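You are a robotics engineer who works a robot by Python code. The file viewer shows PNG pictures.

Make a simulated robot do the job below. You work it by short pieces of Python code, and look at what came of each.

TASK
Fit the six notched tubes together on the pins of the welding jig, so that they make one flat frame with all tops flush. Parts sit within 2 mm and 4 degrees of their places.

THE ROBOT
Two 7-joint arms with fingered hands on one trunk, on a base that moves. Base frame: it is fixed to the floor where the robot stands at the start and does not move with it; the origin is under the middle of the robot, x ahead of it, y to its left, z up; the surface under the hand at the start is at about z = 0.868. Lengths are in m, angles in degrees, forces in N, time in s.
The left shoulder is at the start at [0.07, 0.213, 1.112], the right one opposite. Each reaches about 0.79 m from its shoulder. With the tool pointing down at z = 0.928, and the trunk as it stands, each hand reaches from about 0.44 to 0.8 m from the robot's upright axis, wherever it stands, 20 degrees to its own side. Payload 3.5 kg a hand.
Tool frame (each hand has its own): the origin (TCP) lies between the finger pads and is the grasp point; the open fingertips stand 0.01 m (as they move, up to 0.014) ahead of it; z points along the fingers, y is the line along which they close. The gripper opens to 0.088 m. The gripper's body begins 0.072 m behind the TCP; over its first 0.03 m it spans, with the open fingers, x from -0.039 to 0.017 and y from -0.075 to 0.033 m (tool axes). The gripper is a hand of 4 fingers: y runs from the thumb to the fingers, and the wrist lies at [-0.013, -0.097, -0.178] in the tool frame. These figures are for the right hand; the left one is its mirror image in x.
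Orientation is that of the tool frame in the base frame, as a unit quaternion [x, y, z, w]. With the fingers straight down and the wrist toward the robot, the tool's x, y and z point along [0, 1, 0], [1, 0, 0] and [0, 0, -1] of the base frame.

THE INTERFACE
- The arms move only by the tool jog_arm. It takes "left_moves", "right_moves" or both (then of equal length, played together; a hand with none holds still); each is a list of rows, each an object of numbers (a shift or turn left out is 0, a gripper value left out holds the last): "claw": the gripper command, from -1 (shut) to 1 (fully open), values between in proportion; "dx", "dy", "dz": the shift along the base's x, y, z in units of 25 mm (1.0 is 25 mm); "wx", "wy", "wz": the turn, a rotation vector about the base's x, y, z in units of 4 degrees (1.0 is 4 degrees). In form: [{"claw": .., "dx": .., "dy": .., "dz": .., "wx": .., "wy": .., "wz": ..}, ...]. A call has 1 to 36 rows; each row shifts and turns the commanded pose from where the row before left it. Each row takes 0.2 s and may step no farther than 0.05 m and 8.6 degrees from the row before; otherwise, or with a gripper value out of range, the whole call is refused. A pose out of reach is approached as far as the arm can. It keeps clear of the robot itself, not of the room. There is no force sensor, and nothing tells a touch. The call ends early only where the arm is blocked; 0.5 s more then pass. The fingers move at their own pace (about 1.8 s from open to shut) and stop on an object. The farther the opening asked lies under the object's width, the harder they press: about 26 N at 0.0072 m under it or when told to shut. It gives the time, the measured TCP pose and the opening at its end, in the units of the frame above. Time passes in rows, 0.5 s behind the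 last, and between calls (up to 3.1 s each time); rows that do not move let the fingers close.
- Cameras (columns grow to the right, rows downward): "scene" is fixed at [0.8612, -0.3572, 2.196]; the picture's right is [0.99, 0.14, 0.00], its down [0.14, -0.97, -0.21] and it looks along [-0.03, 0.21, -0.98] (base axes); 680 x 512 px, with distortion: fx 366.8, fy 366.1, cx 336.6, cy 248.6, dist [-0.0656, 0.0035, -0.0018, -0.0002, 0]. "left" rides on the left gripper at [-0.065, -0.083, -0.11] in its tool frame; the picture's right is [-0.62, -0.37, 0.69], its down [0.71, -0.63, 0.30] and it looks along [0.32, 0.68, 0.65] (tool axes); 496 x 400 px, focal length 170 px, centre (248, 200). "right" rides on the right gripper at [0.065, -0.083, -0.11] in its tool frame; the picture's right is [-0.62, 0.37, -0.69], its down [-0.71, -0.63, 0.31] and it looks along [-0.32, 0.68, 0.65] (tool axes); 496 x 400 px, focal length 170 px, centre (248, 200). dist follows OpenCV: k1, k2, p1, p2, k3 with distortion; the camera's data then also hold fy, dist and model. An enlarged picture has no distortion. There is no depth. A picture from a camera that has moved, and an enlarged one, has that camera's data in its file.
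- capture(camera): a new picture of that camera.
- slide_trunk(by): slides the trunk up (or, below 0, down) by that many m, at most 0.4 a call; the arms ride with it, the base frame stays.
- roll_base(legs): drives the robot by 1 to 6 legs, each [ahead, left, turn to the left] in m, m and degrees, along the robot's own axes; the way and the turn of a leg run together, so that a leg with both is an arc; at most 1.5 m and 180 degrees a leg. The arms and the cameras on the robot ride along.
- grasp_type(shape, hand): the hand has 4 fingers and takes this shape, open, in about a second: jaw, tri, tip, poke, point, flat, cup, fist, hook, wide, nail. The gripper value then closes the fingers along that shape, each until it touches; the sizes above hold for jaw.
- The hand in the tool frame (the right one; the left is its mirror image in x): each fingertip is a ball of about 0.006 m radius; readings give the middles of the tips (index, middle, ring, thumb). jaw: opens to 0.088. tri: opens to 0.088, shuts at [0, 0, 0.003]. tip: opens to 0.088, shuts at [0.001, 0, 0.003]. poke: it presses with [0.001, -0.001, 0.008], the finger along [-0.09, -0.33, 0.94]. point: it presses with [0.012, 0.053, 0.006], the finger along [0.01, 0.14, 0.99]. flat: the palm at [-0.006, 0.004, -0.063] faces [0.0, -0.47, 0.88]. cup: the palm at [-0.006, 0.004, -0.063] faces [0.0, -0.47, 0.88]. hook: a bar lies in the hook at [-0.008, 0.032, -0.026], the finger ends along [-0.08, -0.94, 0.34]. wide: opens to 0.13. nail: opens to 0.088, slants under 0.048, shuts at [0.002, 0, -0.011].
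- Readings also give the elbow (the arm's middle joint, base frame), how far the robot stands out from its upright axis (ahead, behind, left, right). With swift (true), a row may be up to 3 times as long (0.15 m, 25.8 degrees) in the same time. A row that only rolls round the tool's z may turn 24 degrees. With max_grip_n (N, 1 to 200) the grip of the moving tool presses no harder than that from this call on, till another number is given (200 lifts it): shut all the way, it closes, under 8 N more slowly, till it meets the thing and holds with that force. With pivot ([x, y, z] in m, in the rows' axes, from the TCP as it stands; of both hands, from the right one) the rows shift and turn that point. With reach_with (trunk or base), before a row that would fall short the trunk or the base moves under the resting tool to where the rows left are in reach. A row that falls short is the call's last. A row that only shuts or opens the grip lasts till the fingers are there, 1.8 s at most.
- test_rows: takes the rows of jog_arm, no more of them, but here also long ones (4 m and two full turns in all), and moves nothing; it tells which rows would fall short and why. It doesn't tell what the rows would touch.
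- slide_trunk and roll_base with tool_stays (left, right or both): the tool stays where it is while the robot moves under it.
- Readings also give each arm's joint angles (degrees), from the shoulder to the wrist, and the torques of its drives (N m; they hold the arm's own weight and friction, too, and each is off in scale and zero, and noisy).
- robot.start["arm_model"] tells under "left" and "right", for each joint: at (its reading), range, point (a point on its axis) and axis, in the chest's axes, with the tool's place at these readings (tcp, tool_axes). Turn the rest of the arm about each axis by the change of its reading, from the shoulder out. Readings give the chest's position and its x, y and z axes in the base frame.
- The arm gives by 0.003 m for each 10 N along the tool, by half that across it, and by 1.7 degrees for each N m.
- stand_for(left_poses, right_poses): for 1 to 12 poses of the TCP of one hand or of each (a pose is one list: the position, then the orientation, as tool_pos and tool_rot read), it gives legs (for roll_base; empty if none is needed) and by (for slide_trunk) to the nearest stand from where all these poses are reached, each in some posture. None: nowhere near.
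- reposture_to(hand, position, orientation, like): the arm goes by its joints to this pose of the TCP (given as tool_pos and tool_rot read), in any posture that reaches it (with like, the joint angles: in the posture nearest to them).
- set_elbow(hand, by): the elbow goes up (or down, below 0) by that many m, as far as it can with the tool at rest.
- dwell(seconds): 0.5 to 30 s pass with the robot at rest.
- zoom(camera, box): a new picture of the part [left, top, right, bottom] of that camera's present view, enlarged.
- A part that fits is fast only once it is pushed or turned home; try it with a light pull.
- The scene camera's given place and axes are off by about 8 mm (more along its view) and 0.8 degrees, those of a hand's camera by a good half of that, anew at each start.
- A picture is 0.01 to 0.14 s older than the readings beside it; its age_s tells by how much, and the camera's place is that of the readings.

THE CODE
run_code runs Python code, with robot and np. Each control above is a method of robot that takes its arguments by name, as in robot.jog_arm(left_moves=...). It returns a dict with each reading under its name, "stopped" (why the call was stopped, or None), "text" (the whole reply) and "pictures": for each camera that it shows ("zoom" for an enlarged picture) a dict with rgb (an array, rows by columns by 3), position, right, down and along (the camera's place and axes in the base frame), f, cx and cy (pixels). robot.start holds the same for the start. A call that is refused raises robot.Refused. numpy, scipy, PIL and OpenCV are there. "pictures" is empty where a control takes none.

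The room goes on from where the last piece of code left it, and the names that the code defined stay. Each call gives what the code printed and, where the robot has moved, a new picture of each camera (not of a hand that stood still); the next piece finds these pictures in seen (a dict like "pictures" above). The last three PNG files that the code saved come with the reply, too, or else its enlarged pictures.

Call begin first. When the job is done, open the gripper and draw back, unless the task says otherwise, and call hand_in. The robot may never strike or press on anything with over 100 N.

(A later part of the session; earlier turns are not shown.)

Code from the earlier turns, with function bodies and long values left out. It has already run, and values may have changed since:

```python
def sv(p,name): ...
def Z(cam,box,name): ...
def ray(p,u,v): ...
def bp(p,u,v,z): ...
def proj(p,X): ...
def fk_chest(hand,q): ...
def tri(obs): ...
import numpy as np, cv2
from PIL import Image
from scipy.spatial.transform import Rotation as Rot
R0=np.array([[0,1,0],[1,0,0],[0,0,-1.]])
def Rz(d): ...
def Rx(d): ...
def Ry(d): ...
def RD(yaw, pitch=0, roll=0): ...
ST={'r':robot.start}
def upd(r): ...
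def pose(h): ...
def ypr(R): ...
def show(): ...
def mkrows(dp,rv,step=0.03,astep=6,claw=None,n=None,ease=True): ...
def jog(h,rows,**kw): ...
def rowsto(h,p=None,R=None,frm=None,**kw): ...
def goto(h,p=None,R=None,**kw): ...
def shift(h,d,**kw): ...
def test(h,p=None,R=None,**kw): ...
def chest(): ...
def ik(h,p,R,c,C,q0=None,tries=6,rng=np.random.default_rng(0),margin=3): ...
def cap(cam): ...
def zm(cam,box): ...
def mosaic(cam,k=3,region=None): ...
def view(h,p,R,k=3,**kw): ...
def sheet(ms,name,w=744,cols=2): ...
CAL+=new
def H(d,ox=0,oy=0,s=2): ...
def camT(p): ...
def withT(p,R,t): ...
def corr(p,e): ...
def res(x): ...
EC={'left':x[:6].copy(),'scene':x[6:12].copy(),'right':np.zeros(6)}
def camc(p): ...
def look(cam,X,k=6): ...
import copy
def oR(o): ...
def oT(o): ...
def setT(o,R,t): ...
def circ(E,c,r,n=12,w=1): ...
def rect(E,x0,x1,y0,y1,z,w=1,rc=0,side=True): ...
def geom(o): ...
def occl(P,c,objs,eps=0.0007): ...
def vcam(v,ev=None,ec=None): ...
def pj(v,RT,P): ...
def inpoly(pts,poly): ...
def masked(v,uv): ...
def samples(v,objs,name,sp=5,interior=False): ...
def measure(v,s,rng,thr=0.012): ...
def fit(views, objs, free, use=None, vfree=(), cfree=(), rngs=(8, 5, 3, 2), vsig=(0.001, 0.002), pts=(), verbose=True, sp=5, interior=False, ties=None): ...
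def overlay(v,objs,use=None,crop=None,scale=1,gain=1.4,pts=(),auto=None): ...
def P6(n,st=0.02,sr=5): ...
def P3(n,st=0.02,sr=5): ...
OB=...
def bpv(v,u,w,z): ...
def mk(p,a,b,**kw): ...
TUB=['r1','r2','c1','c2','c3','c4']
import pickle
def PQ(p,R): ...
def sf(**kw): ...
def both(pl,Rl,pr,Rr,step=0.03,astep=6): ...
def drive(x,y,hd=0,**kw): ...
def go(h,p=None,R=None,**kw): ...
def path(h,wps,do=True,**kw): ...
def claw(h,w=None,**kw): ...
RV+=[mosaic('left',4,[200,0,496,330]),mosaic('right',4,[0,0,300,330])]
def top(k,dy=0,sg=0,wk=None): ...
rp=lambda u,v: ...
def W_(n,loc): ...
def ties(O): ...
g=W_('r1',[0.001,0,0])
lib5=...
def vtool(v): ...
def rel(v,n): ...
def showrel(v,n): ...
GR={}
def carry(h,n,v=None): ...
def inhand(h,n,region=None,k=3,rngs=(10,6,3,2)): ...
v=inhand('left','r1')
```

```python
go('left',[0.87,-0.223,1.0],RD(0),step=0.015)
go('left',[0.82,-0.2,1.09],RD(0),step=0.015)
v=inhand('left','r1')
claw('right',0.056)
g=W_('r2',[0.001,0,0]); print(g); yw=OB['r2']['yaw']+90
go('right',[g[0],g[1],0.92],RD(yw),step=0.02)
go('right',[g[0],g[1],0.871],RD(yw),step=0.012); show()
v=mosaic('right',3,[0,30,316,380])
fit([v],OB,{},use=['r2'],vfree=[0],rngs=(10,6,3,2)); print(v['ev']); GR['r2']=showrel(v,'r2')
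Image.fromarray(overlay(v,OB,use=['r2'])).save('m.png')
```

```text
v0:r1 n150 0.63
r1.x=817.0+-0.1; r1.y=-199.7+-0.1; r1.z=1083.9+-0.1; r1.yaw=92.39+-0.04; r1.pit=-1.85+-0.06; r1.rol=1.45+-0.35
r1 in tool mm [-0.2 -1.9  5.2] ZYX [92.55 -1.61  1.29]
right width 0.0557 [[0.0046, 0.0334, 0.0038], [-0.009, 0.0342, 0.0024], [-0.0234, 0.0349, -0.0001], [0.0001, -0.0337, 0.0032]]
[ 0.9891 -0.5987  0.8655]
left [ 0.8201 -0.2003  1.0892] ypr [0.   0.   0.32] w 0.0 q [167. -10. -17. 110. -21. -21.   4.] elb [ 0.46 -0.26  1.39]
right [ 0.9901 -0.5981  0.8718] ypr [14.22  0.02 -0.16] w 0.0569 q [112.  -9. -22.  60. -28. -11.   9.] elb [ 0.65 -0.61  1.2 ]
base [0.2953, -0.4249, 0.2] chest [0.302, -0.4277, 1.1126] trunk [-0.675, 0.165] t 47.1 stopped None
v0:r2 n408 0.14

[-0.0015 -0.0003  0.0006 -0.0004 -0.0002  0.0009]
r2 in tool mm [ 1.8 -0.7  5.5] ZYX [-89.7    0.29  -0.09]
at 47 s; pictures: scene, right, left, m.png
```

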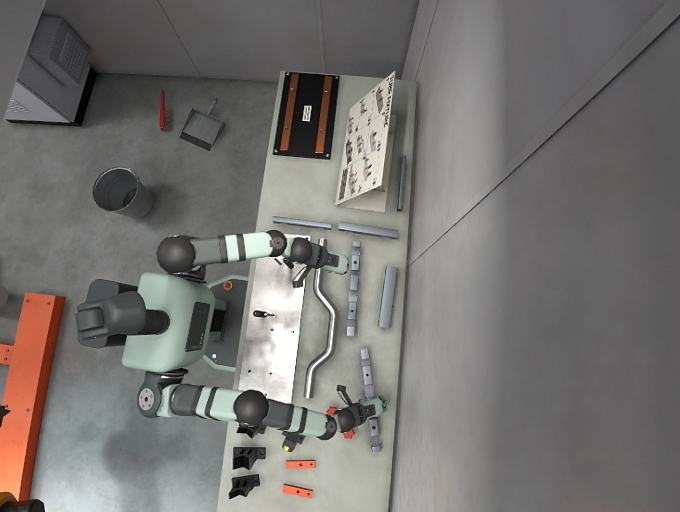

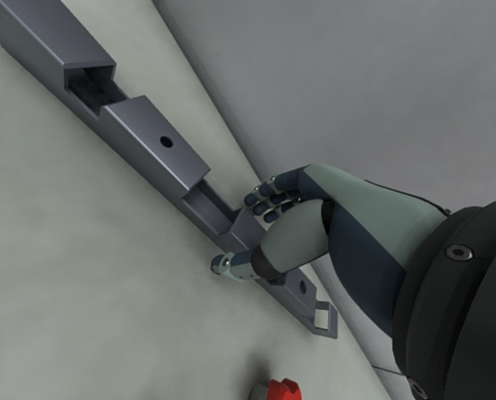

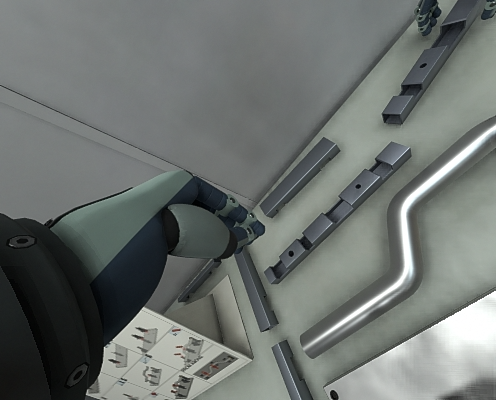

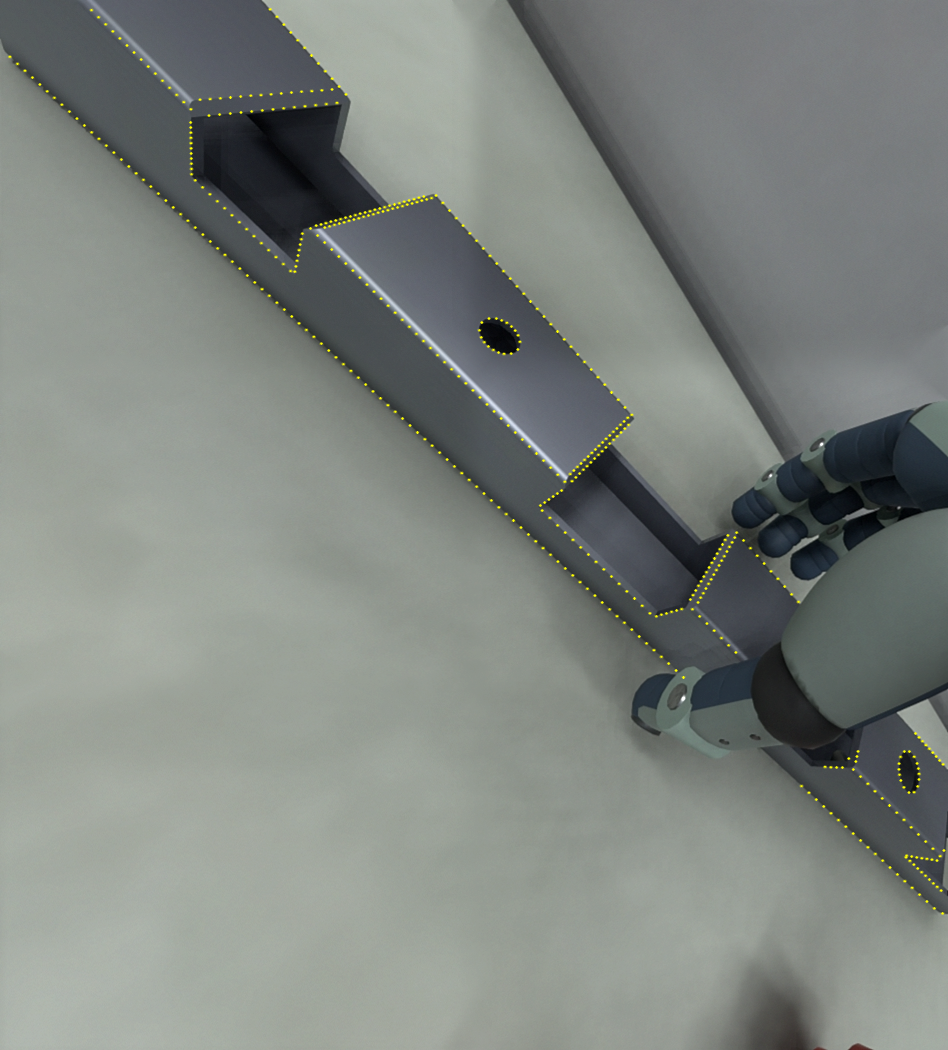

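```python
old=pickle.load(open('state0.pkl','rb'))['OB']
OB['r1']=copy.deepcopy(old['r1']); OB['r1']['x']-=0.008
s=mosaic('scene',6,[300,205,410,350]); s['use']=['r1','c4','c2']
vl=mosaic('left',3,[220,0,496,400]); vl['use']=['r1','c4','c2']
fit([s],OB,P3('r1'),rngs=(16,10,5,2))
fit([s,vl],OB,{**P3('r1'),**P3('c4'),**P3('c2')},vfree=[1],rngs=(5,3,2))
sheet([overlay(s,OB),overlay(vl,OB)],'m.png',w=700)
print(ST['r']['left_joint torques'],ST['r']['left_fingertips'])
```

```text
v0:r1 n227 0.39 v0:c4 n116 0.20 v0:c2 n106 0.17
r1.x=884.0+-0.1; r1.y=-223.8+-0.1; r1.yaw=92.25+-0.07
v0:r1 n228 0.39 v0:c4 n118 0.16 v0:c2 n107 0.18 v1:r1 n262 0.46 v1:c4 n97 0.14 v1:c2 n49 0.08
r1.x=883.8+-0.1; r1.y=-223.8+-0.1; r1.yaw=92.43+-0.05; c4.x=1007.9+-0.1; c4.y=-239.3+-0.1; c4.yaw=88.99+-0.05; c2.x=907.2+-0.1; c2.y=-2.3+-0.1; c2.yaw=-1.33+-0.06
[10.01, -0.2, -2.86, -4.35, 0.07, 0.4, -0.06] [[-0.0054, 0.0012, 0.0023], [0.0099, 0.0019, 0.0032], [0.0229, 0.0011, 0.0002], [0.0015, 0.0034, 0.0]]
at 47 s; pictures: m.png
```

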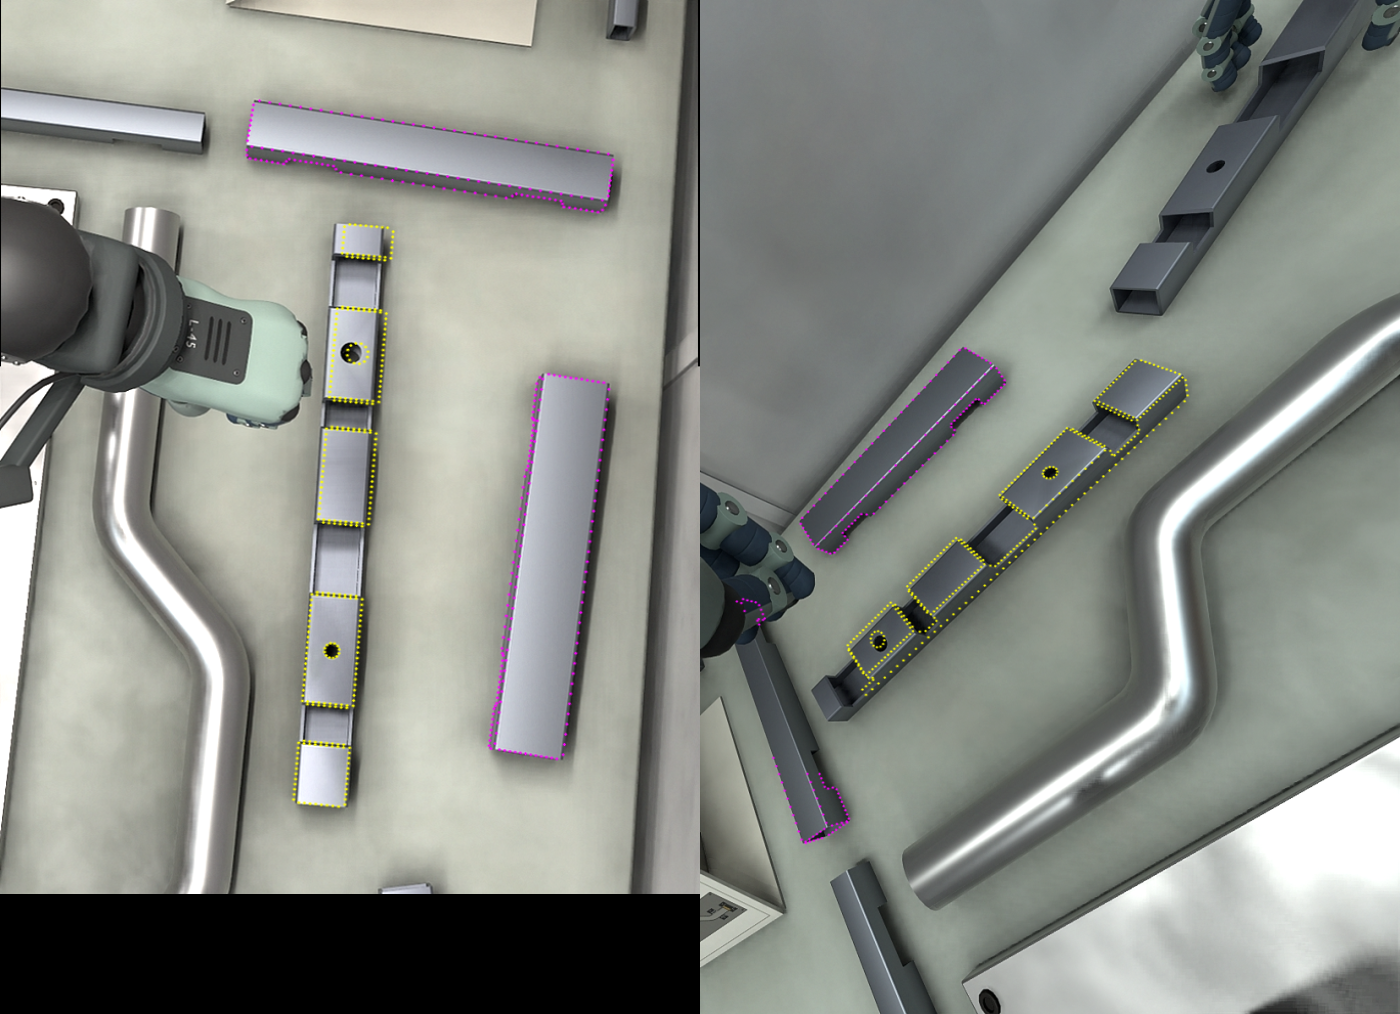

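```python
OB['r1'].update(x=0.8815,yaw=93.8)
fit([s,vl],OB,P3('r1'),vfree=[1],rngs=(6,4,2))
d=Rz(yw)@np.array([0,-0.003,0])
shift('right',[d[0],d[1],-0.005],step=0.004)
ims=[]
for F in (5,10,16):
    r=claw('right',max_grip_n=F); r=upd(robot.dwell(seconds=1.0)); print(F,r['right_gripper_width'],r['right_fingertips'])
    ims.append(look('right',pose('right')[0],6))
v=inhand('right','r2')
sheet([np.clip(i['rgb']*1.6,0,255).astype(np.uint8) for i in ims],'z1.png',w=640,cols=3)
print(r['text'])
```

```text
v0:r1 n234 0.22 v0:c4 n118 0.15 v0:c2 n107 0.18 v1:r1 n307 0.09 v1:c4 n97 0.06 v1:c2 n49 0.12
r1.x=881.8+-0.1; r1.y=-224.0+-0.1; r1.yaw=93.65+-0.03
right width 0.0242 [[0.0047, 0.0172, 0.0037], [-0.0097, 0.0169, 0.0026], [-0.0237, 0.0169, -0.0005], [-0.0001, -0.023, 0.0027]]
5 0.0243 [[0.0047, 0.0172, 0.0037], [-0.0097, 0.0169, 0.0026], [-0.0227, 0.0171, 0.0017], [-0.0001, -0.023, 0.0027]]
right width 0.022 [[0.0049, 0.0159, 0.0043], [-0.0097, 0.0169, 0.0026], [-0.0236, 0.0166, -0.0002], [0.0, -0.021, 0.0035]]
10 0.022 [[0.0052, 0.016, 0.0033], [-0.009, 0.0166, 0.0042], [-0.0236, 0.0166, -0.0002], [0.0, -0.021, 0.0035]]
right width 0.0214 [[0.0052, 0.016, 0.0033], [-0.0104, 0.0168, 0.0044], [-0.0236, 0.0166, -0.0002], [0.0, -0.021, 0.0035]]
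16 0.0209 [[0.0052, 0.016, 0.0033], [-0.0104, 0.0168, 0.0044], [-0.0236, 0.0166, -0.0002], [0.0, -0.021, 0.0035]]
v0:r2 n282 0.53
r2.x=990.4+-0.0; r2.y=-599.5+-0.0; r2.z=863.2+-0.1; r2.yaw=-75.89+-0.02; r2.pit=-0.99+-0.03; r2.rol=0.81+-0.28
r2 in tool mm [2.2 0.9 3.3] ZYX [-90.35  -0.67   0.66]
clock: 54.1
left_tool_pos: [0.8201, -0.2001, 1.0891]
left_tool_rot: [0.707, 0.707, 0.002, -0.002]
left_gripper_width: 0.0
left_shape: jaw
left_fingertips: [[-0.0054, 0.0012, 0.0023], [0.0099, 0.0019, 0.0032], [0.0229, 0.0011, 0.0002], [0.0015, 0.0034, 0.0]]
left_joint angles: [166.6, -10.1, -17.1, 109.6, -20.7, -20.7, 4.0]
left_joint torques: [9.76, -0.24, -2.87, -4.73, 0.06, 0.42, -0.06]
left_elbow: [0.4638, -0.2584, 1.3904]
right_tool_pos: [0.9902, -0.6019, 0.8655]
right_tool_rot: [0.613, 0.79, -0.002, 0.002]
right_gripper_width: 0.0209
right_shape: jaw
right_fingertips: [[0.0052, 0.016, 0.0033], [-0.0104, 0.0168, 0.0044], [-0.0236, 0.0166, -0.0002], [0.0, -0.021, 0.0035]]
right_joint angles: [111.6, -8.5, -21.7, 60.0, -27.6, -10.9, 8.6]
right_joint torques: [18.15, 0.67, -2.12, -4.97, 0.24, 0.41, 0.15]
right_elbow: [0.6503, -0.6087, 1.198]
trunk travel left (down, up): [-0.675, 0.165]
robot x, y, heading: [0.2953, -0.4249, 0.2]
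stands out: [0.744, 0.265, 0.285, 0.276]
chest position: [0.3019, -0.4275, 1.1126]
chest axes: [[1.0, -0.0013, -0.0035], [0.0013, 1.0, -0.0001], [0.0035, 0.0001, 1.0]]
at 54 s; pictures: scene, right, z1.png
```

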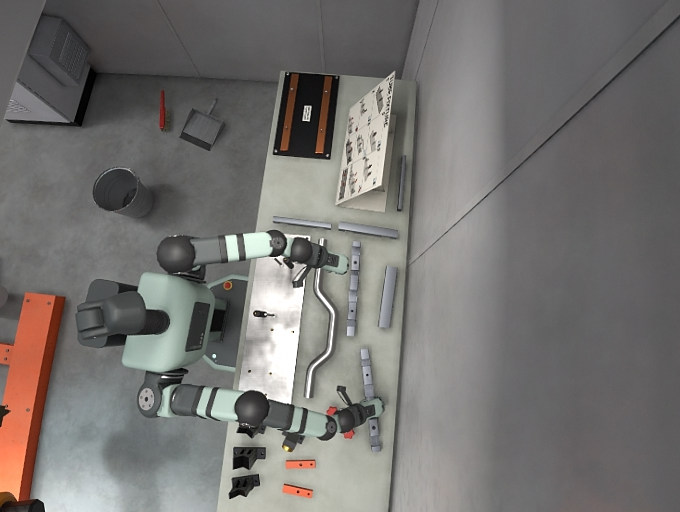

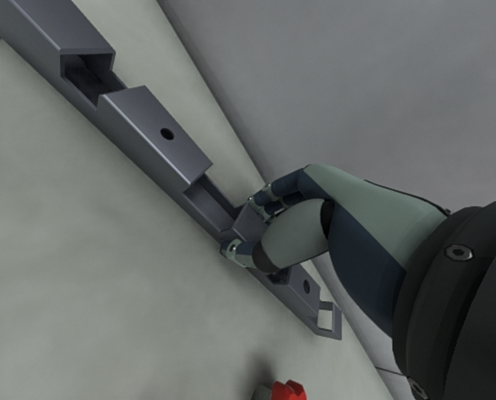

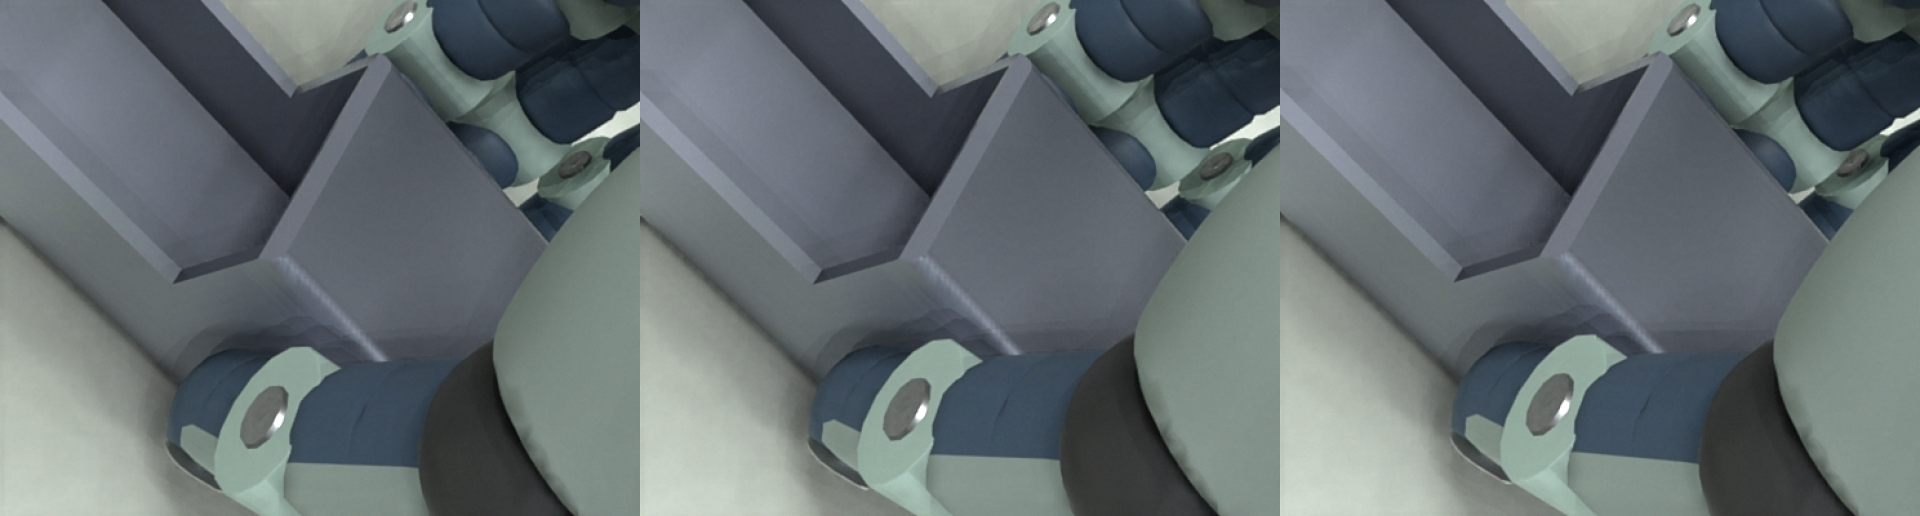

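```python
lib5+=r'''
def score(v,objs,n):
    s=samples(v,objs,n,6)
    if s is None: return 0
    m=measure(v,s,2); d=np.abs(((m['q']-m['uv'])*m['n']).sum(1)); return float((m['w']*np.exp(-(d/0.7)**2)).sum()/s['w'].sum())
def robustfit(v,n,free=None,starts=None,good=0.6,verbose=True):
    o0=copy.deepcopy(OB[n]); R,t=oT(o0); best=None
    for d in starts or [(0,0,0),(0,.002,0),(0,-.002,0),(0,0,.002),(0,0,-.002),(.002,0,0),(-.002,0,0),(0,.004,0),(0,-.004,0)]:
        OB[n]=copy.deepcopy(o0); setT(OB[n],R,t+R@np.array(d)); u=v.get('use'); v['use']=[n]
        try: fit([v],OB,free or P6(n,0.005,3),rngs=(12,7,4,2),verbose=False,sp=7)
        finally: v['use']=u
        sc=score(v,OB,n)
        if best is None or sc>best[0]: best=(sc,copy.deepcopy(OB[n]))
        if sc>good: break
    OB[n]=best[1]
    if verbose: print(n,'score %.2f'%best[0],'pos',(oT(OB[n])[1]*1e3).round(1),'ypr',np.round([OB[n][k] for k in('yaw','pit','rol')],2))
    return best[0]
def inhand(h,n,region=None,k=3,**kw):
    v=mosaic(h,k,region or ([160,0,496,400] if h=='left' else [0,0,336,400])); carry(h,n,v); v['use']=[n]
    v['score']=robustfit(v,n,**kw); GR[n]=showrel(v,n); return v
def quick(h,n):
    v=zm(h,[200,0,496,330] if h=='left' else [0,0,296,330]); v['cam']=h; v['tool']=pose(h); carry(h,n,v); v['score']=robustfit(v,n,verbose=False); print('score %.2f'%v['score'],'t',ST['r']['clock'],'w',ST['r'][h+'_gripper_width'],end=' '); GR[n]=showrel(v,n); return v
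'''
open('lib5.py','w').write(lib5); _g=GR; exec(lib5); GR.update(_g)
GR['r2']=(GR['r2'][0],np.array([0.003,-0.003,0.0005]))
v=inhand('right','r2')
shift('right',[0,0,0.008],step=0.003); v=quick('right','r2')
for i in range(3):
    upd(robot.dwell(seconds=3.0)); v=quick('right','r2'); print(ST['r']['right_fingertips'])
Image.fromarray(overlay(v,OB,use=['r2'],scale=2)).save('m.png')
```

```text
r2 score 0.79 pos [ 988.4 -598.   866.5] ypr [-75.51  -0.02  -0.14]
r2 in tool mm [ 4.2 -0.7 -0. ] ZYX [-89.98   0.3   -0.29]
score 0.73 t 55.5 w 0.0205 r2 in tool mm [ 4.6 -0.3  0.8] ZYX [-92.6   -1.47  -0.76]
score 0.73 t 58.5 w 0.0209 r2 in tool mm [ 4.4 -0.6  0.9] ZYX [-91.89  -1.89  -0.77]
[[0.0039, 0.0166, 0.004], [-0.0088, 0.0157, 0.0036], [-0.0236, 0.0158, -0.0001], [0.0004, -0.0207, 0.0028]]
score 0.73 t 61.5 w 0.0205 r2 in tool mm [ 4.  -1.   0.9] ZYX [-89.92  -1.98  -0.88]
[[0.0049, 0.0166, 0.0039], [-0.0088, 0.0157, 0.0036], [-0.0233, 0.0177, 0.0002], [0.0002, -0.021, 0.0029]]
score 0.73 t 64.5 w 0.0203 r2 in tool mm [ 4.3 -0.8  0.9] ZYX [-91.    -1.99  -0.59]
[[0.0049, 0.0166, 0.0039], [-0.0088, 0.0157, 0.0036], [-0.0233, 0.0177, 0.0002], [0.0, -0.0213, 0.003]]
at 64 s; pictures: scene, right, m.png
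```

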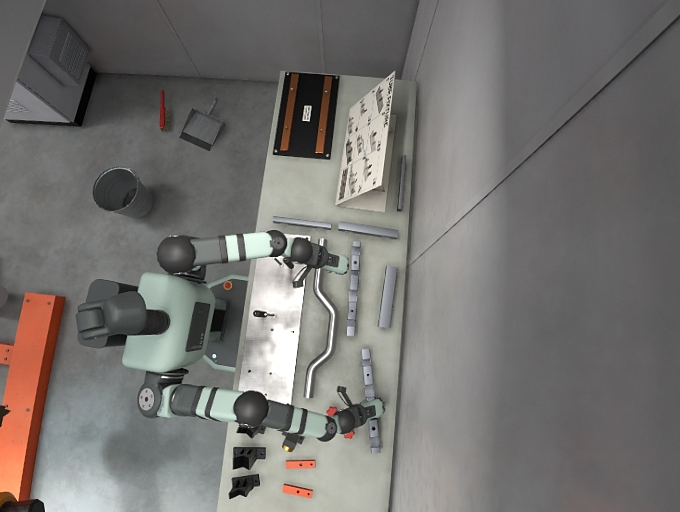

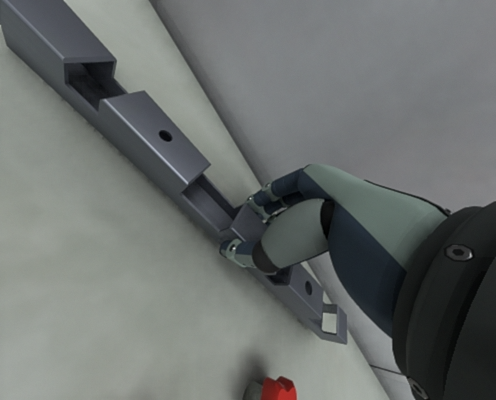

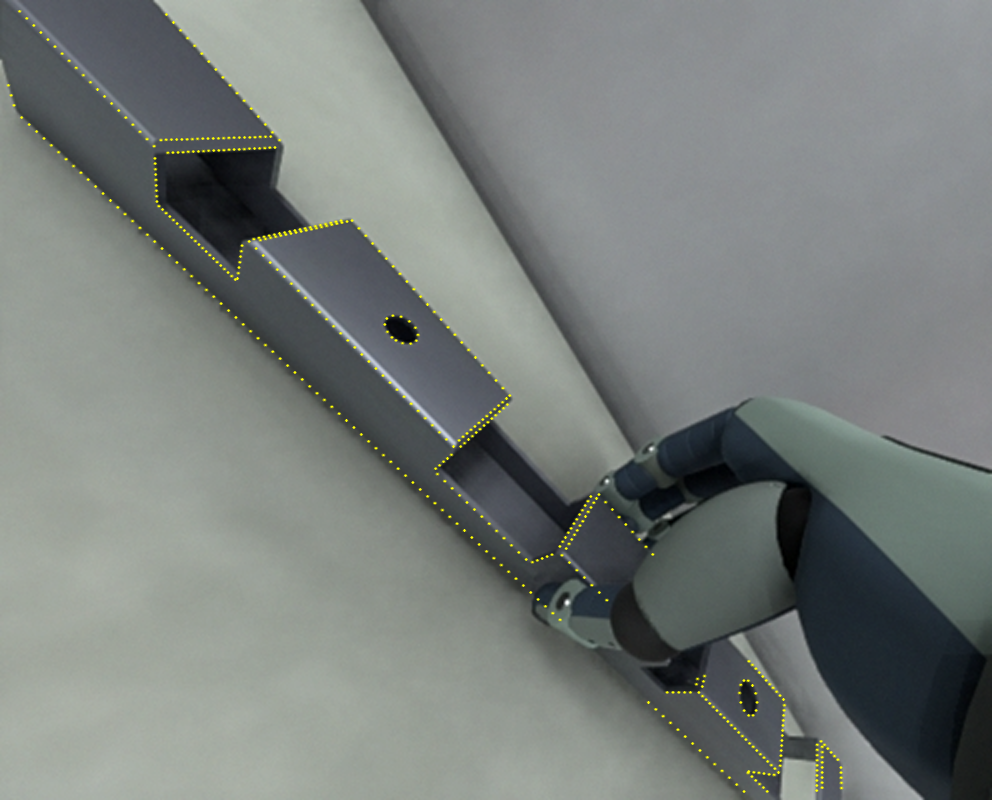

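```python
shift('right',[0,0,0.007],step=0.003); v=quick('right','r2')
for i in range(8):
    upd(robot.dwell(seconds=0.5)); v=quick('right','r2'); print('   ',ST['r']['right_fingertips'])
```

```text
score 0.78 t 66.3 w 0.0203 r2 in tool mm [ 4.4 -0.7  1.2] ZYX [-91.33  -3.64  -0.36]
score 0.79 t 66.8 w 0.0203 r2 in tool mm [ 4.4 -0.7  1.2] ZYX [-91.33  -3.62  -0.38]
    [[0.0049, 0.0166, 0.0039], [-0.0097, 0.0154, 0.0032], [-0.0234, 0.0161, 0.0004], [0.0, -0.0213, 0.003]]
score 0.78 t 67.3 w 0.0203 r2 in tool mm [ 4.4 -0.7  1.2] ZYX [-91.33  -3.66  -0.36]
    [[0.0049, 0.0166, 0.0039], [-0.0097, 0.0154, 0.0032], [-0.0234, 0.0161, 0.0004], [0.0, -0.0213, 0.003]]
score 0.78 t 67.8 w 0.0203 r2 in tool mm [ 4.4 -0.7  1.2] ZYX [-91.33  -3.69  -0.42]
    [[0.0049, 0.0166, 0.0039], [-0.0097, 0.0154, 0.0032], [-0.0234, 0.0161, 0.0004], [0.0, -0.0213, 0.003]]
score 0.78 t 68.3 w 0.0203 r2 in tool mm [ 4.4 -0.8  1.2] ZYX [-91.33  -3.68  -0.42]
    [[0.0049, 0.0166, 0.0039], [-0.0097, 0.0154, 0.0032], [-0.0234, 0.0161, 0.0004], [0.0, -0.0213, 0.003]]
score 0.78 t 68.8 w 0.0203 r2 in tool mm [ 4.4 -0.7  1.2] ZYX [-91.33  -3.68  -0.41]
    [[0.0049, 0.0166, 0.0039], [-0.0097, 0.0154, 0.0032], [-0.0234, 0.0161, 0.0004], [0.0, -0.0213, 0.003]]
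score 0.81 t 69.3 w 0.0203 r2 in tool mm [ 4.3 -0.8  1.1] ZYX [-90.74  -2.98  -0.55]
    [[0.0049, 0.0166, 0.0039], [-0.0093, 0.0152, 0.0043], [-0.0238, 0.0173, -0.0006], [0.0, -0.0213, 0.003]]
score 0.80 t 69.8 w 0.0203 r2 in tool mm [ 4.3 -0.8  1.1] ZYX [-90.8   -3.19  -0.58]
    [[0.0049, 0.0166, 0.0039], [-0.0093, 0.0152, 0.0043], [-0.0238, 0.0173, -0.0006], [0.0, -0.0213, 0.003]]
score 0.79 t 70.3 w 0.0203 r2 in tool mm [ 4.3 -0.8  1.1] ZYX [-90.79  -3.22  -0.58]
    [[0.0049, 0.0166, 0.0039], [-0.0093, 0.0152, 0.0043], [-0.0238, 0.0173, -0.0006], [0.0, -0.0213, 0.003]]
at 70 s; pictures: scene, right, 428_zoom.png, 430_zoom.png, 432_zoom.png
```

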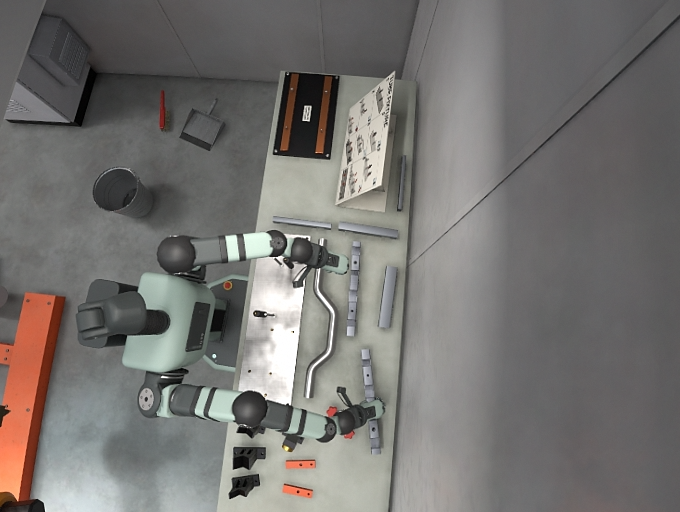

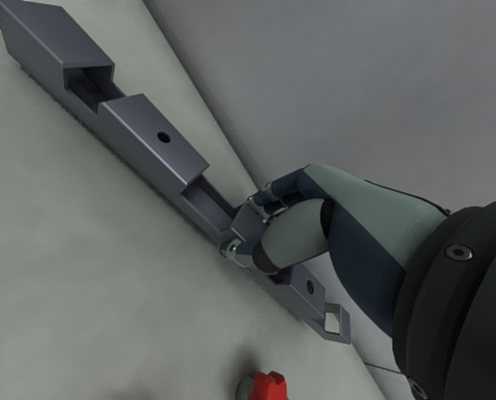

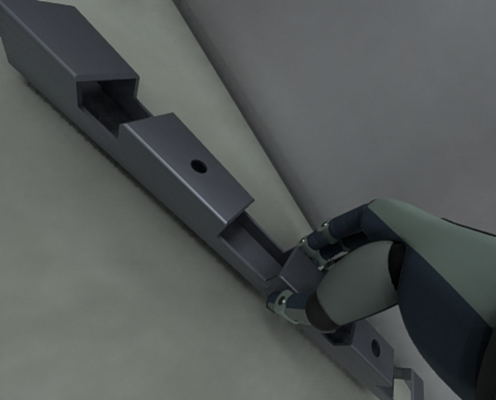

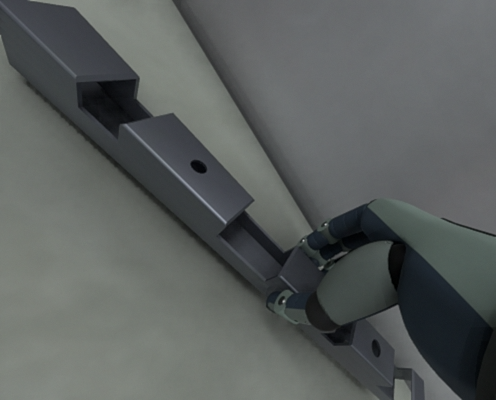

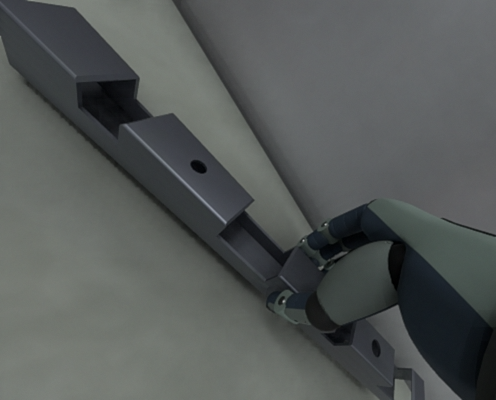

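```python
print(ST['r']['right_joint torques'])
for i in range(3):
    rows=mkrows(np.array([-0.015,0,0.025]),np.zeros(3),step=0.015)+mkrows(np.array([0.015,0,-0.025]),np.zeros(3),step=0.015)
    jog('right',rows); v=quick('right','r2'); print('   ',ST['r']['right_fingertips'],ST['r']['right_joint torques'])
sv(v,'m.png')
```

```text
[20.99, 0.55, -2.4, -6.34, 0.09, 0.86, 0.14]
score 0.77 t 71.6 w 0.0203 r2 in tool mm [ 4.2 -0.8  1.3] ZYX [-90.87  -3.96  -0.6 ]
    [[0.0049, 0.0166, 0.0039], [-0.0093, 0.0152, 0.0043], [-0.0238, 0.0173, -0.0006], [0.0, -0.0213, 0.003]] [21.17, -0.08, -2.29, -6.42, 0.13, 0.96, 0.1]
score 0.75 t 72.8 w 0.0203 r2 in tool mm [ 4.2 -0.8  1.5] ZYX [-90.83  -4.46  -0.69]
    [[0.0049, 0.0166, 0.0039], [-0.0093, 0.0152, 0.0043], [-0.0238, 0.0173, -0.0006], [0.0, -0.0213, 0.003]] [20.59, -0.05, -2.07, -6.41, 0.24, 0.93, 0.12]
score 0.77 t 74.0 w 0.0203 r2 in tool mm [ 4.6 -0.7  1.5] ZYX [-92.24  -4.44  -0.34]
    [[0.0049, 0.0166, 0.0039], [-0.0094, 0.0162, 0.0027], [-0.0229, 0.0156, -0.0005], [0.0004, -0.0213, 0.0028]] [21.0, -0.31, -2.46, -6.07, 0.16, 0.93, 0.13]
at 74 s; pictures: scene, m.png
```

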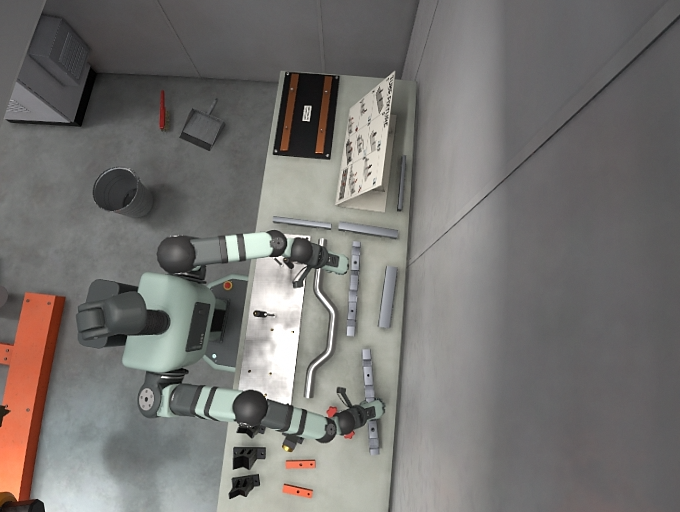

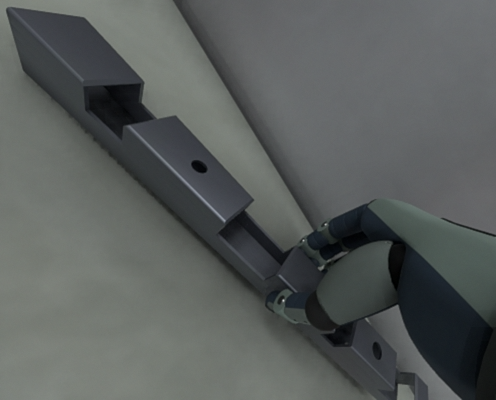

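```python
p,R=pose('right'); print(p)
go('right',[p[0],p[1],0.8665],None,step=0.003)
v=quick('right','r2')
claw('right',0.05)
v=quick('right','r2')
Rr,tr=GR['r2']; p,R=pose('right')
want=np.array([-0.001,-0.001,-0.0015])
d=R@(tr-want); print(d)
shift('right',d,step=0.003); GR['r2']=(Rr,want); v=quick('right','r2')
claw('right',max_grip_n=16); upd(robot.dwell(seconds=0.5)); v=quick('right','r2')
shift('right',[0,0,0.015],step=0.003); v=quick('right','r2')
for i in range(3):
    rows=mkrows(np.array([-0.015,0,0.025]),np.zeros(3),step=0.015)+mkrows(np.array([0.015,0,-0.025]),np.zeros(3),step=0.015)
    jog('right',rows); v=quick('right','r2'); print('   ',ST['r']['right_fingertips'])
sv(v,'m.png')
```

```text
[ 0.9895 -0.6043  0.8822]
score 0.74 t 75.5 w 0.0202 r2 in tool mm [ 4.4 -1.   0.4] ZYX [-91.91  -0.03  -0.15]
right width 0.0515 [[0.0051, 0.0315, 0.0046], [-0.0098, 0.0308, 0.0037], [-0.023, 0.0313, -0.0007], [0.0001, -0.0318, 0.0029]]
score 0.83 t 77.0 w 0.0515 r2 in tool mm [ 4.5 -0.  -0.1] ZYX [-91.79   0.28  -0.02]
[-0.0004  0.0056 -0.0015]
score 0.81 t 77.8 w 0.0505 r2 in tool mm [-1.3 -1.6 -0.9] ZYX [-91.8    0.3   -0.08]
right width 0.0243 [[0.0049, 0.0148, 0.0036], [-0.0089, 0.015, 0.0032], [-0.0239, 0.0133, 0.0007], [0.0, -0.0227, 0.0018]]
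score 0.81 t 79.8 w 0.021 r2 in tool mm [-1.2 -2.  -1.2] ZYX [-92.25   0.27  -0.04]
score 0.82 t 81.5 w 0.0205 r2 in tool mm [-0.7 -1.5 -0.7] ZYX [-95.52  -2.22  -0.32]
score 0.82 t 82.7 w 0.0196 r2 in tool mm [-1.3 -1.7 -0.4] ZYX [-93.87  -2.5   -0.25]
    [[0.0042, 0.0161, 0.0021], [-0.0093, 0.0153, 0.0036], [-0.0231, 0.0142, 0.0001], [-0.0006, -0.0218, 0.0026]]
score 0.80 t 83.9 w 0.0196 r2 in tool mm [-1.3 -1.6 -0.3] ZYX [-93.84  -2.9   -0.13]
    [[0.0042, 0.0161, 0.0021], [-0.0093, 0.0153, 0.0036], [-0.0231, 0.0142, 0.0001], [-0.0006, -0.0218, 0.0026]]
score 0.79 t 85.1 w 0.0195 r2 in tool mm [-1.3 -1.6 -0.2] ZYX [-93.87  -3.33  -0.04]
    [[0.0042, 0.0161, 0.0021], [-0.0093, 0.0153, 0.0036], [-0.0231, 0.0142, 0.0001], [-0.0006, -0.0218, 0.0026]]
at 85 s; pictures: scene, right, m.png
```

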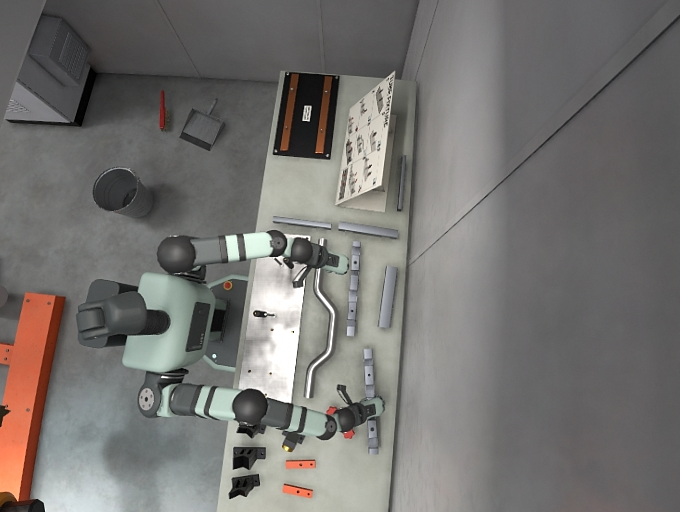

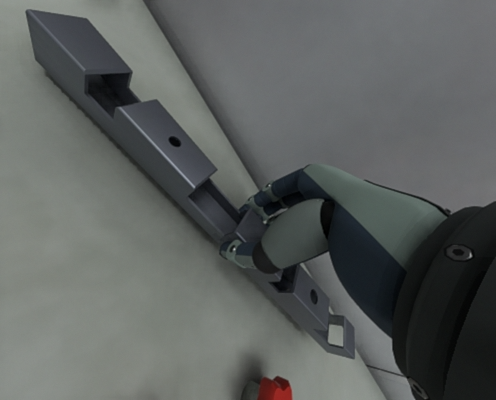

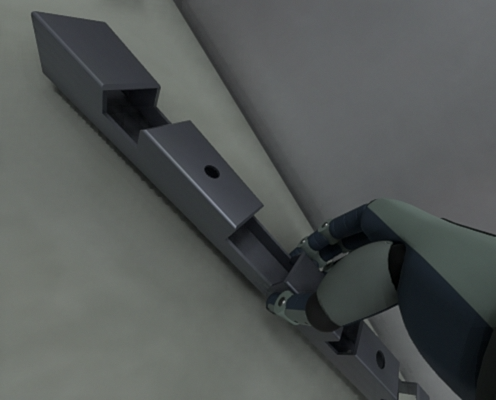

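```python
def setdown(h,n,z):
    p,R=pose(h); go(h,[p[0],p[1],z],None,step=0.003); claw(h,0.05); return quick(h,n)
def align(h,n,want,yaw0):
    Rr,tr=GR[n]; p,R=pose(h); dy=Rot.from_matrix(R0@Rr).as_euler('ZYX',degrees=True)[0]-yaw0; dy=(dy+180)%360-180
    Rn=Rz(dy)@R; d=R@tr-Rn@np.array(want)
    jog(h,mkrows(d,np.radians([0,0,dy]),step=0.004,astep=3)); GR[n]=(Rn.T@R@Rr,np.array(want)); return quick(h,n)
def trial(h,n,F,cyc=3,reps=2):
    claw(h,max_grip_n=F); upd(robot.dwell(seconds=0.5)); quick(h,n)
    shift(h,[0,0,0.015],step=0.003); quick(h,n)
    for i in range(reps):
        rows=(mkrows(np.array([-0.015,0,0.025]),np.zeros(3),step=0.015)+mkrows(np.array([0.015,0,-0.025]),np.zeros(3),step=0.015))*cyc
        jog(h,rows); v=quick(h,n)
    print('   ',ST['r'][h+'_fingertips']); return v
setdown('right','r2',0.866)
align('right','r2',[0.004,-0.001,-0.0015],-91); print('F=11'); v=trial('right','r2',11)
setdown('right','r2',0.866)
align('right','r2',[0.004,-0.001,-0.0015],-91); print('F=20'); v=trial('right','r2',20)
v=setdown('right','r2',0.866)
sv(v,'m.png')
```

```text
right width 0.0493 [[0.0051, 0.0308, 0.004], [-0.0087, 0.0312, 0.0029], [-0.0229, 0.0321, 0.0], [0.0001, -0.0319, 0.0021]]
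score 0.82 t 88.7 w 0.0493 r2 in tool mm [-1.5 -1.3 -0.1] ZYX [-93.55   0.27  -0.07]
score 0.82 t 89.5 w 0.0495 r2 in tool mm [ 3.  -1.1 -1.4] ZYX [-91.03   0.23  -0.44]
F=11
right width 0.0251 [[0.0052, 0.0145, 0.0029], [-0.0099, 0.0161, 0.0035], [-0.023, 0.0151, 0.0009], [0.0005, -0.0219, 0.0021]]
score 0.84 t 91.9 w 0.0243 r2 in tool mm [ 3.  -1.8 -1.4] ZYX [-91.39   0.28  -0.4 ]
score 0.77 t 93.6 w 0.0237 r2 in tool mm [ 3.4 -1.4 -0.2] ZYX [-93.16  -3.73  -1.12]
score 0.75 t 96.5 w 0.0231 r2 in tool mm [ 2.7 -1.3  0.7] ZYX [-92.33  -3.37  -2.41]
score 0.78 t 99.4 w 0.0231 r2 in tool mm [ 2.6 -1.3  1.6] ZYX [-92.39  -3.61  -3.1 ]
    [[0.0048, 0.0158, 0.0037], [-0.0099, 0.0161, 0.0035], [-0.0241, 0.0152, 0.0003], [-0.0014, -0.0225, 0.002]]
right width 0.0497 [[0.0056, 0.0308, 0.0042], [-0.0097, 0.0313, 0.0042], [-0.0233, 0.0313, -0.0002], [0.0002, -0.0321, 0.0025]]
score 0.82 t 102.5 w 0.0497 r2 in tool mm [ 1.5 -1.3 -0.7] ZYX [-91.54   0.23  -0.17]
score 0.82 t 102.9 w 0.05 r2 in tool mm [ 5.1 -1.4 -1.8] ZYX [-91.02   0.23  -0.08]
F=20
right width 0.0248 [[0.0052, 0.0152, 0.0031], [-0.0097, 0.015, 0.0035], [-0.0225, 0.0147, 0.0], [-0.0001, -0.025, 0.003]]
score 0.83 t 105.1 w 0.021 r2 in tool mm [ 4.5 -2.5 -1.4] ZYX [-91.48   0.24  -0.02]
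score 0.77 t 106.8 w 0.0186 r2 in tool mm [ 5.3 -2.4 -0.2] ZYX [-92.76  -3.63  -0.06]
score 0.75 t 109.7 w 0.0186 r2 in tool mm [ 4.  -2.2 -0.1] ZYX [-93.24  -4.35  -0.1 ]
score 0.75 t 112.6 w 0.0185 r2 in tool mm [ 3.6 -2.2  0. ] ZYX [-92.06  -4.02  -0.09]
    [[0.003, 0.0137, 0.0036], [-0.0091, 0.0149, 0.0034], [-0.0228, 0.0138, 0.0], [-0.0007, -0.0224, 0.0023]]
right width 0.0494 [[0.0053, 0.0314, 0.0045], [-0.01, 0.0307, 0.0032], [-0.0231, 0.031, -0.0002], [0.0, -0.0317, 0.0023]]
score 0.72 t 115.9 w 0.0494 r2 in tool mm [ 4.  -2.6 -0.6] ZYX [-92.04  -0.02  -0.02]
at 116 s; pictures: scene, right, m.png
```

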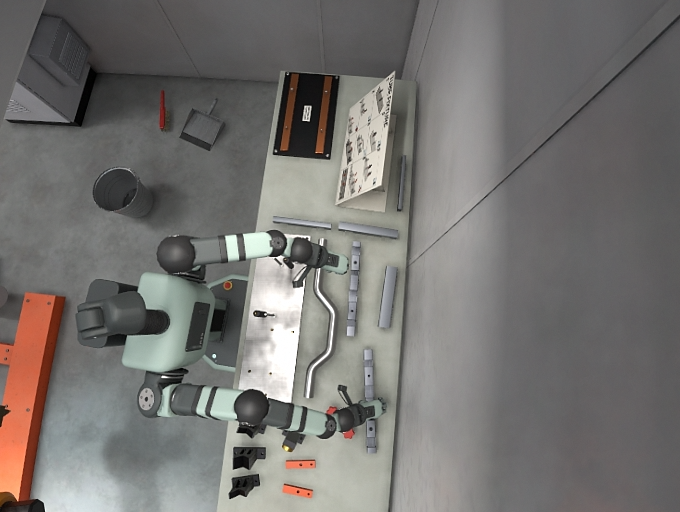

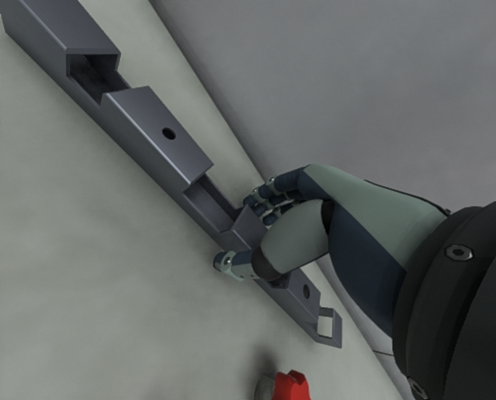

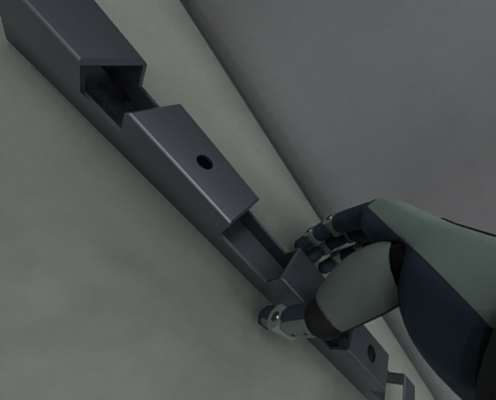

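```python
def trial(h,n,F,cyc=3,reps=2,lift=0.03):
    claw(h,max_grip_n=F); upd(robot.dwell(seconds=0.5)); quick(h,n)
    shift(h,[0,0,lift/2],step=0.003); quick(h,n)
    shift(h,[0,0,lift/2],step=0.003); quick(h,n)
    for i in range(reps):
        rows=(mkrows(np.array([-0.02,0,0.015]),np.zeros(3),step=0.012)+mkrows(np.array([0.02,0,-0.015]),np.zeros(3),step=0.012))*cyc
        jog(h,rows); v=quick(h,n)
        if abs(Rot.from_matrix(R0@GR[n][0]).as_euler('ZYX',degrees=True)[1])>7 or GR[n][1][2]>0.003: break
    print('   ',ST['r'][h+'_fingertips']); return v
align('right','r2',[-0.003,-0.002,-0.0025],-91); print('F=20'); v=trial('right','r2',20,cyc=2,reps=4)
sv(v,'m.png'); show()
```

```text
score 0.82 t 117.0 w 0.0495 r2 in tool mm [-3.2 -1.7 -1.9] ZYX [-90.76   0.26  -0.14]
F=20
right width 0.0183 [[0.0033, 0.0144, 0.0027], [-0.0088, 0.0153, 0.0032], [-0.0224, 0.0145, 0.0012], [0.0004, -0.0224, 0.0026]]
score 0.81 t 119.8 w 0.0183 r2 in tool mm [-3.3 -2.3 -1.9] ZYX [-91.72   0.23  -0.04]
score 0.81 t 121.5 w 0.018 r2 in tool mm [-2.6 -2.4 -1.4] ZYX [-92.7   -0.57  -0.21]
score 0.80 t 123.2 w 0.0169 r2 in tool mm [-3.2 -2.6 -1.3] ZYX [-90.26  -1.18  -0.46]
score 0.81 t 127.5 w 0.0173 r2 in tool mm [-2.9 -2.6 -1.2] ZYX [-91.89  -1.49  -0.45]
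score 0.80 t 130.9 w 0.0171 r2 in tool mm [-3.  -2.7 -1.1] ZYX [-92.09  -2.13  -0.44]
score 0.80 t 134.4 w 0.017 r2 in tool mm [-3.  -2.7 -1. ] ZYX [-91.85  -2.22  -0.49]
score 0.79 t 137.9 w 0.0169 r2 in tool mm [-2.5 -2.7 -0.9] ZYX [-93.33  -2.84  -0.64]
    [[0.0062, 0.0137, 0.004], [-0.0092, 0.0139, 0.0032], [-0.0244, 0.0141, 0.0001], [0.0012, -0.0224, 0.0031]]
left [ 0.8206 -0.2003  1.0888] ypr [0.   0.08 0.24] w 0.0 q [167. -10. -17. 110. -21. -21.   4.] elb [ 0.46 -0.26  1.39]
right [ 0.9902 -0.5974  0.8945] ypr [10.23  0.01 -0.16] w 0.0169 q [116. -12. -23.  63. -27. -12.  14.] elb [ 0.64 -0.59  1.22]
base [0.2953, -0.4249, 0.2] chest [0.3034, -0.4271, 1.113] trunk [-0.675, 0.165] t 137.9 stopped None
at 138 s; pictures: scene, right, m.png
```

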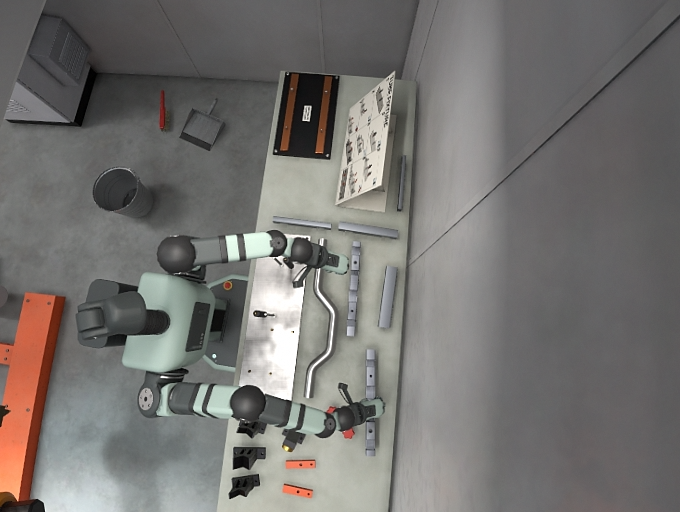

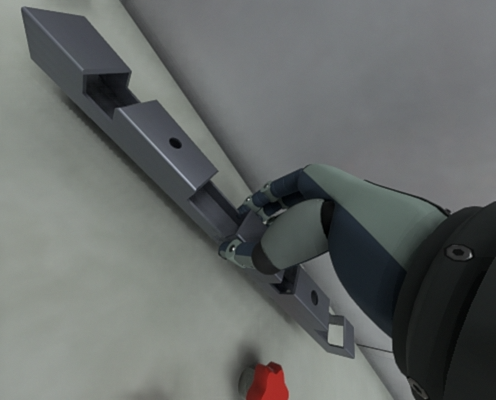

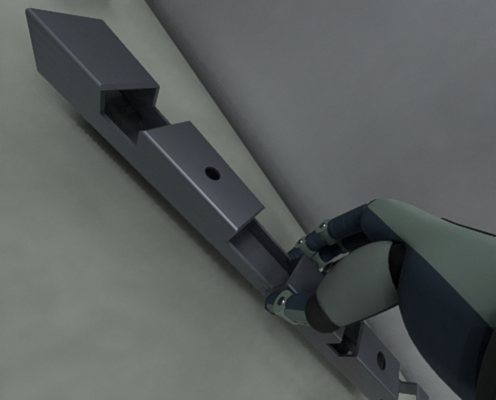

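```python
claw('right',max_grip_n=17); v=quick('right','r2')
claw('left',0.05)
go('left',[0.72,-0.15,1.12],RD(0))
go('right',[0.975,-0.6,0.93],RD(6),step=0.006,astep=1.5); v=quick('right','r2')
go('right',[0.93,-0.6,0.935],RD(6),step=0.008); v=quick('right','r2')
sf(right=[([0.86,-0.17,0.935],RD(a)) for a in (0,45,94)]+[([0.82,0.0,0.935],RD(94))])
sf(right=[([0.6,0.1,0.866],RD(94)),([0.6,0.1,0.95],RD(94))])
sf(left=[([0.6,0.1,0.866],RD(-86)),([0.6,0.1,0.95],RD(-86)),([0.674,0.456,0.89],RD(2)),([0.534,0.451,0.89],RD(2))])
sv(v,'m.png')
```

```text
right width 0.0173 [[0.0068, 0.015, 0.004], [-0.0099, 0.0144, 0.0027], [-0.0247, 0.0136, 0.0004], [0.0001, -0.0221, 0.0032]]
score 0.80 t 138.6 w 0.0173 r2 in tool mm [-2.8 -2.7 -0.8] ZYX [-93.02  -1.83  -0.77]
left width 0.0472 [[-0.0048, 0.0309, 0.0032], [0.009, 0.0311, 0.0042], [0.0236, 0.0308, -0.0001], [0.0004, -0.0311, 0.0017]]
score 0.73 t 146.0 w 0.0172 r2 in tool mm [-2.9 -2.7 -0.6] ZYX [-92.08  -2.72  -0.33]
score 0.74 t 147.7 w 0.0172 r2 in tool mm [-2.8 -2.7 -0.5] ZYX [-92.49  -3.26  -0.08]
legs: [[0.15, 0.075, 0.0], [0.0, 0.0, 30.0]]
by: 0.1
legs: [[0.0, 0.15, 0.0], [0.0, 0.0, 30.0]]
by: 0.0
legs: [[-0.075, 0.3, 0.0]]
by: 0.0
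at 148 s; pictures: scene, right, left, m.png
```

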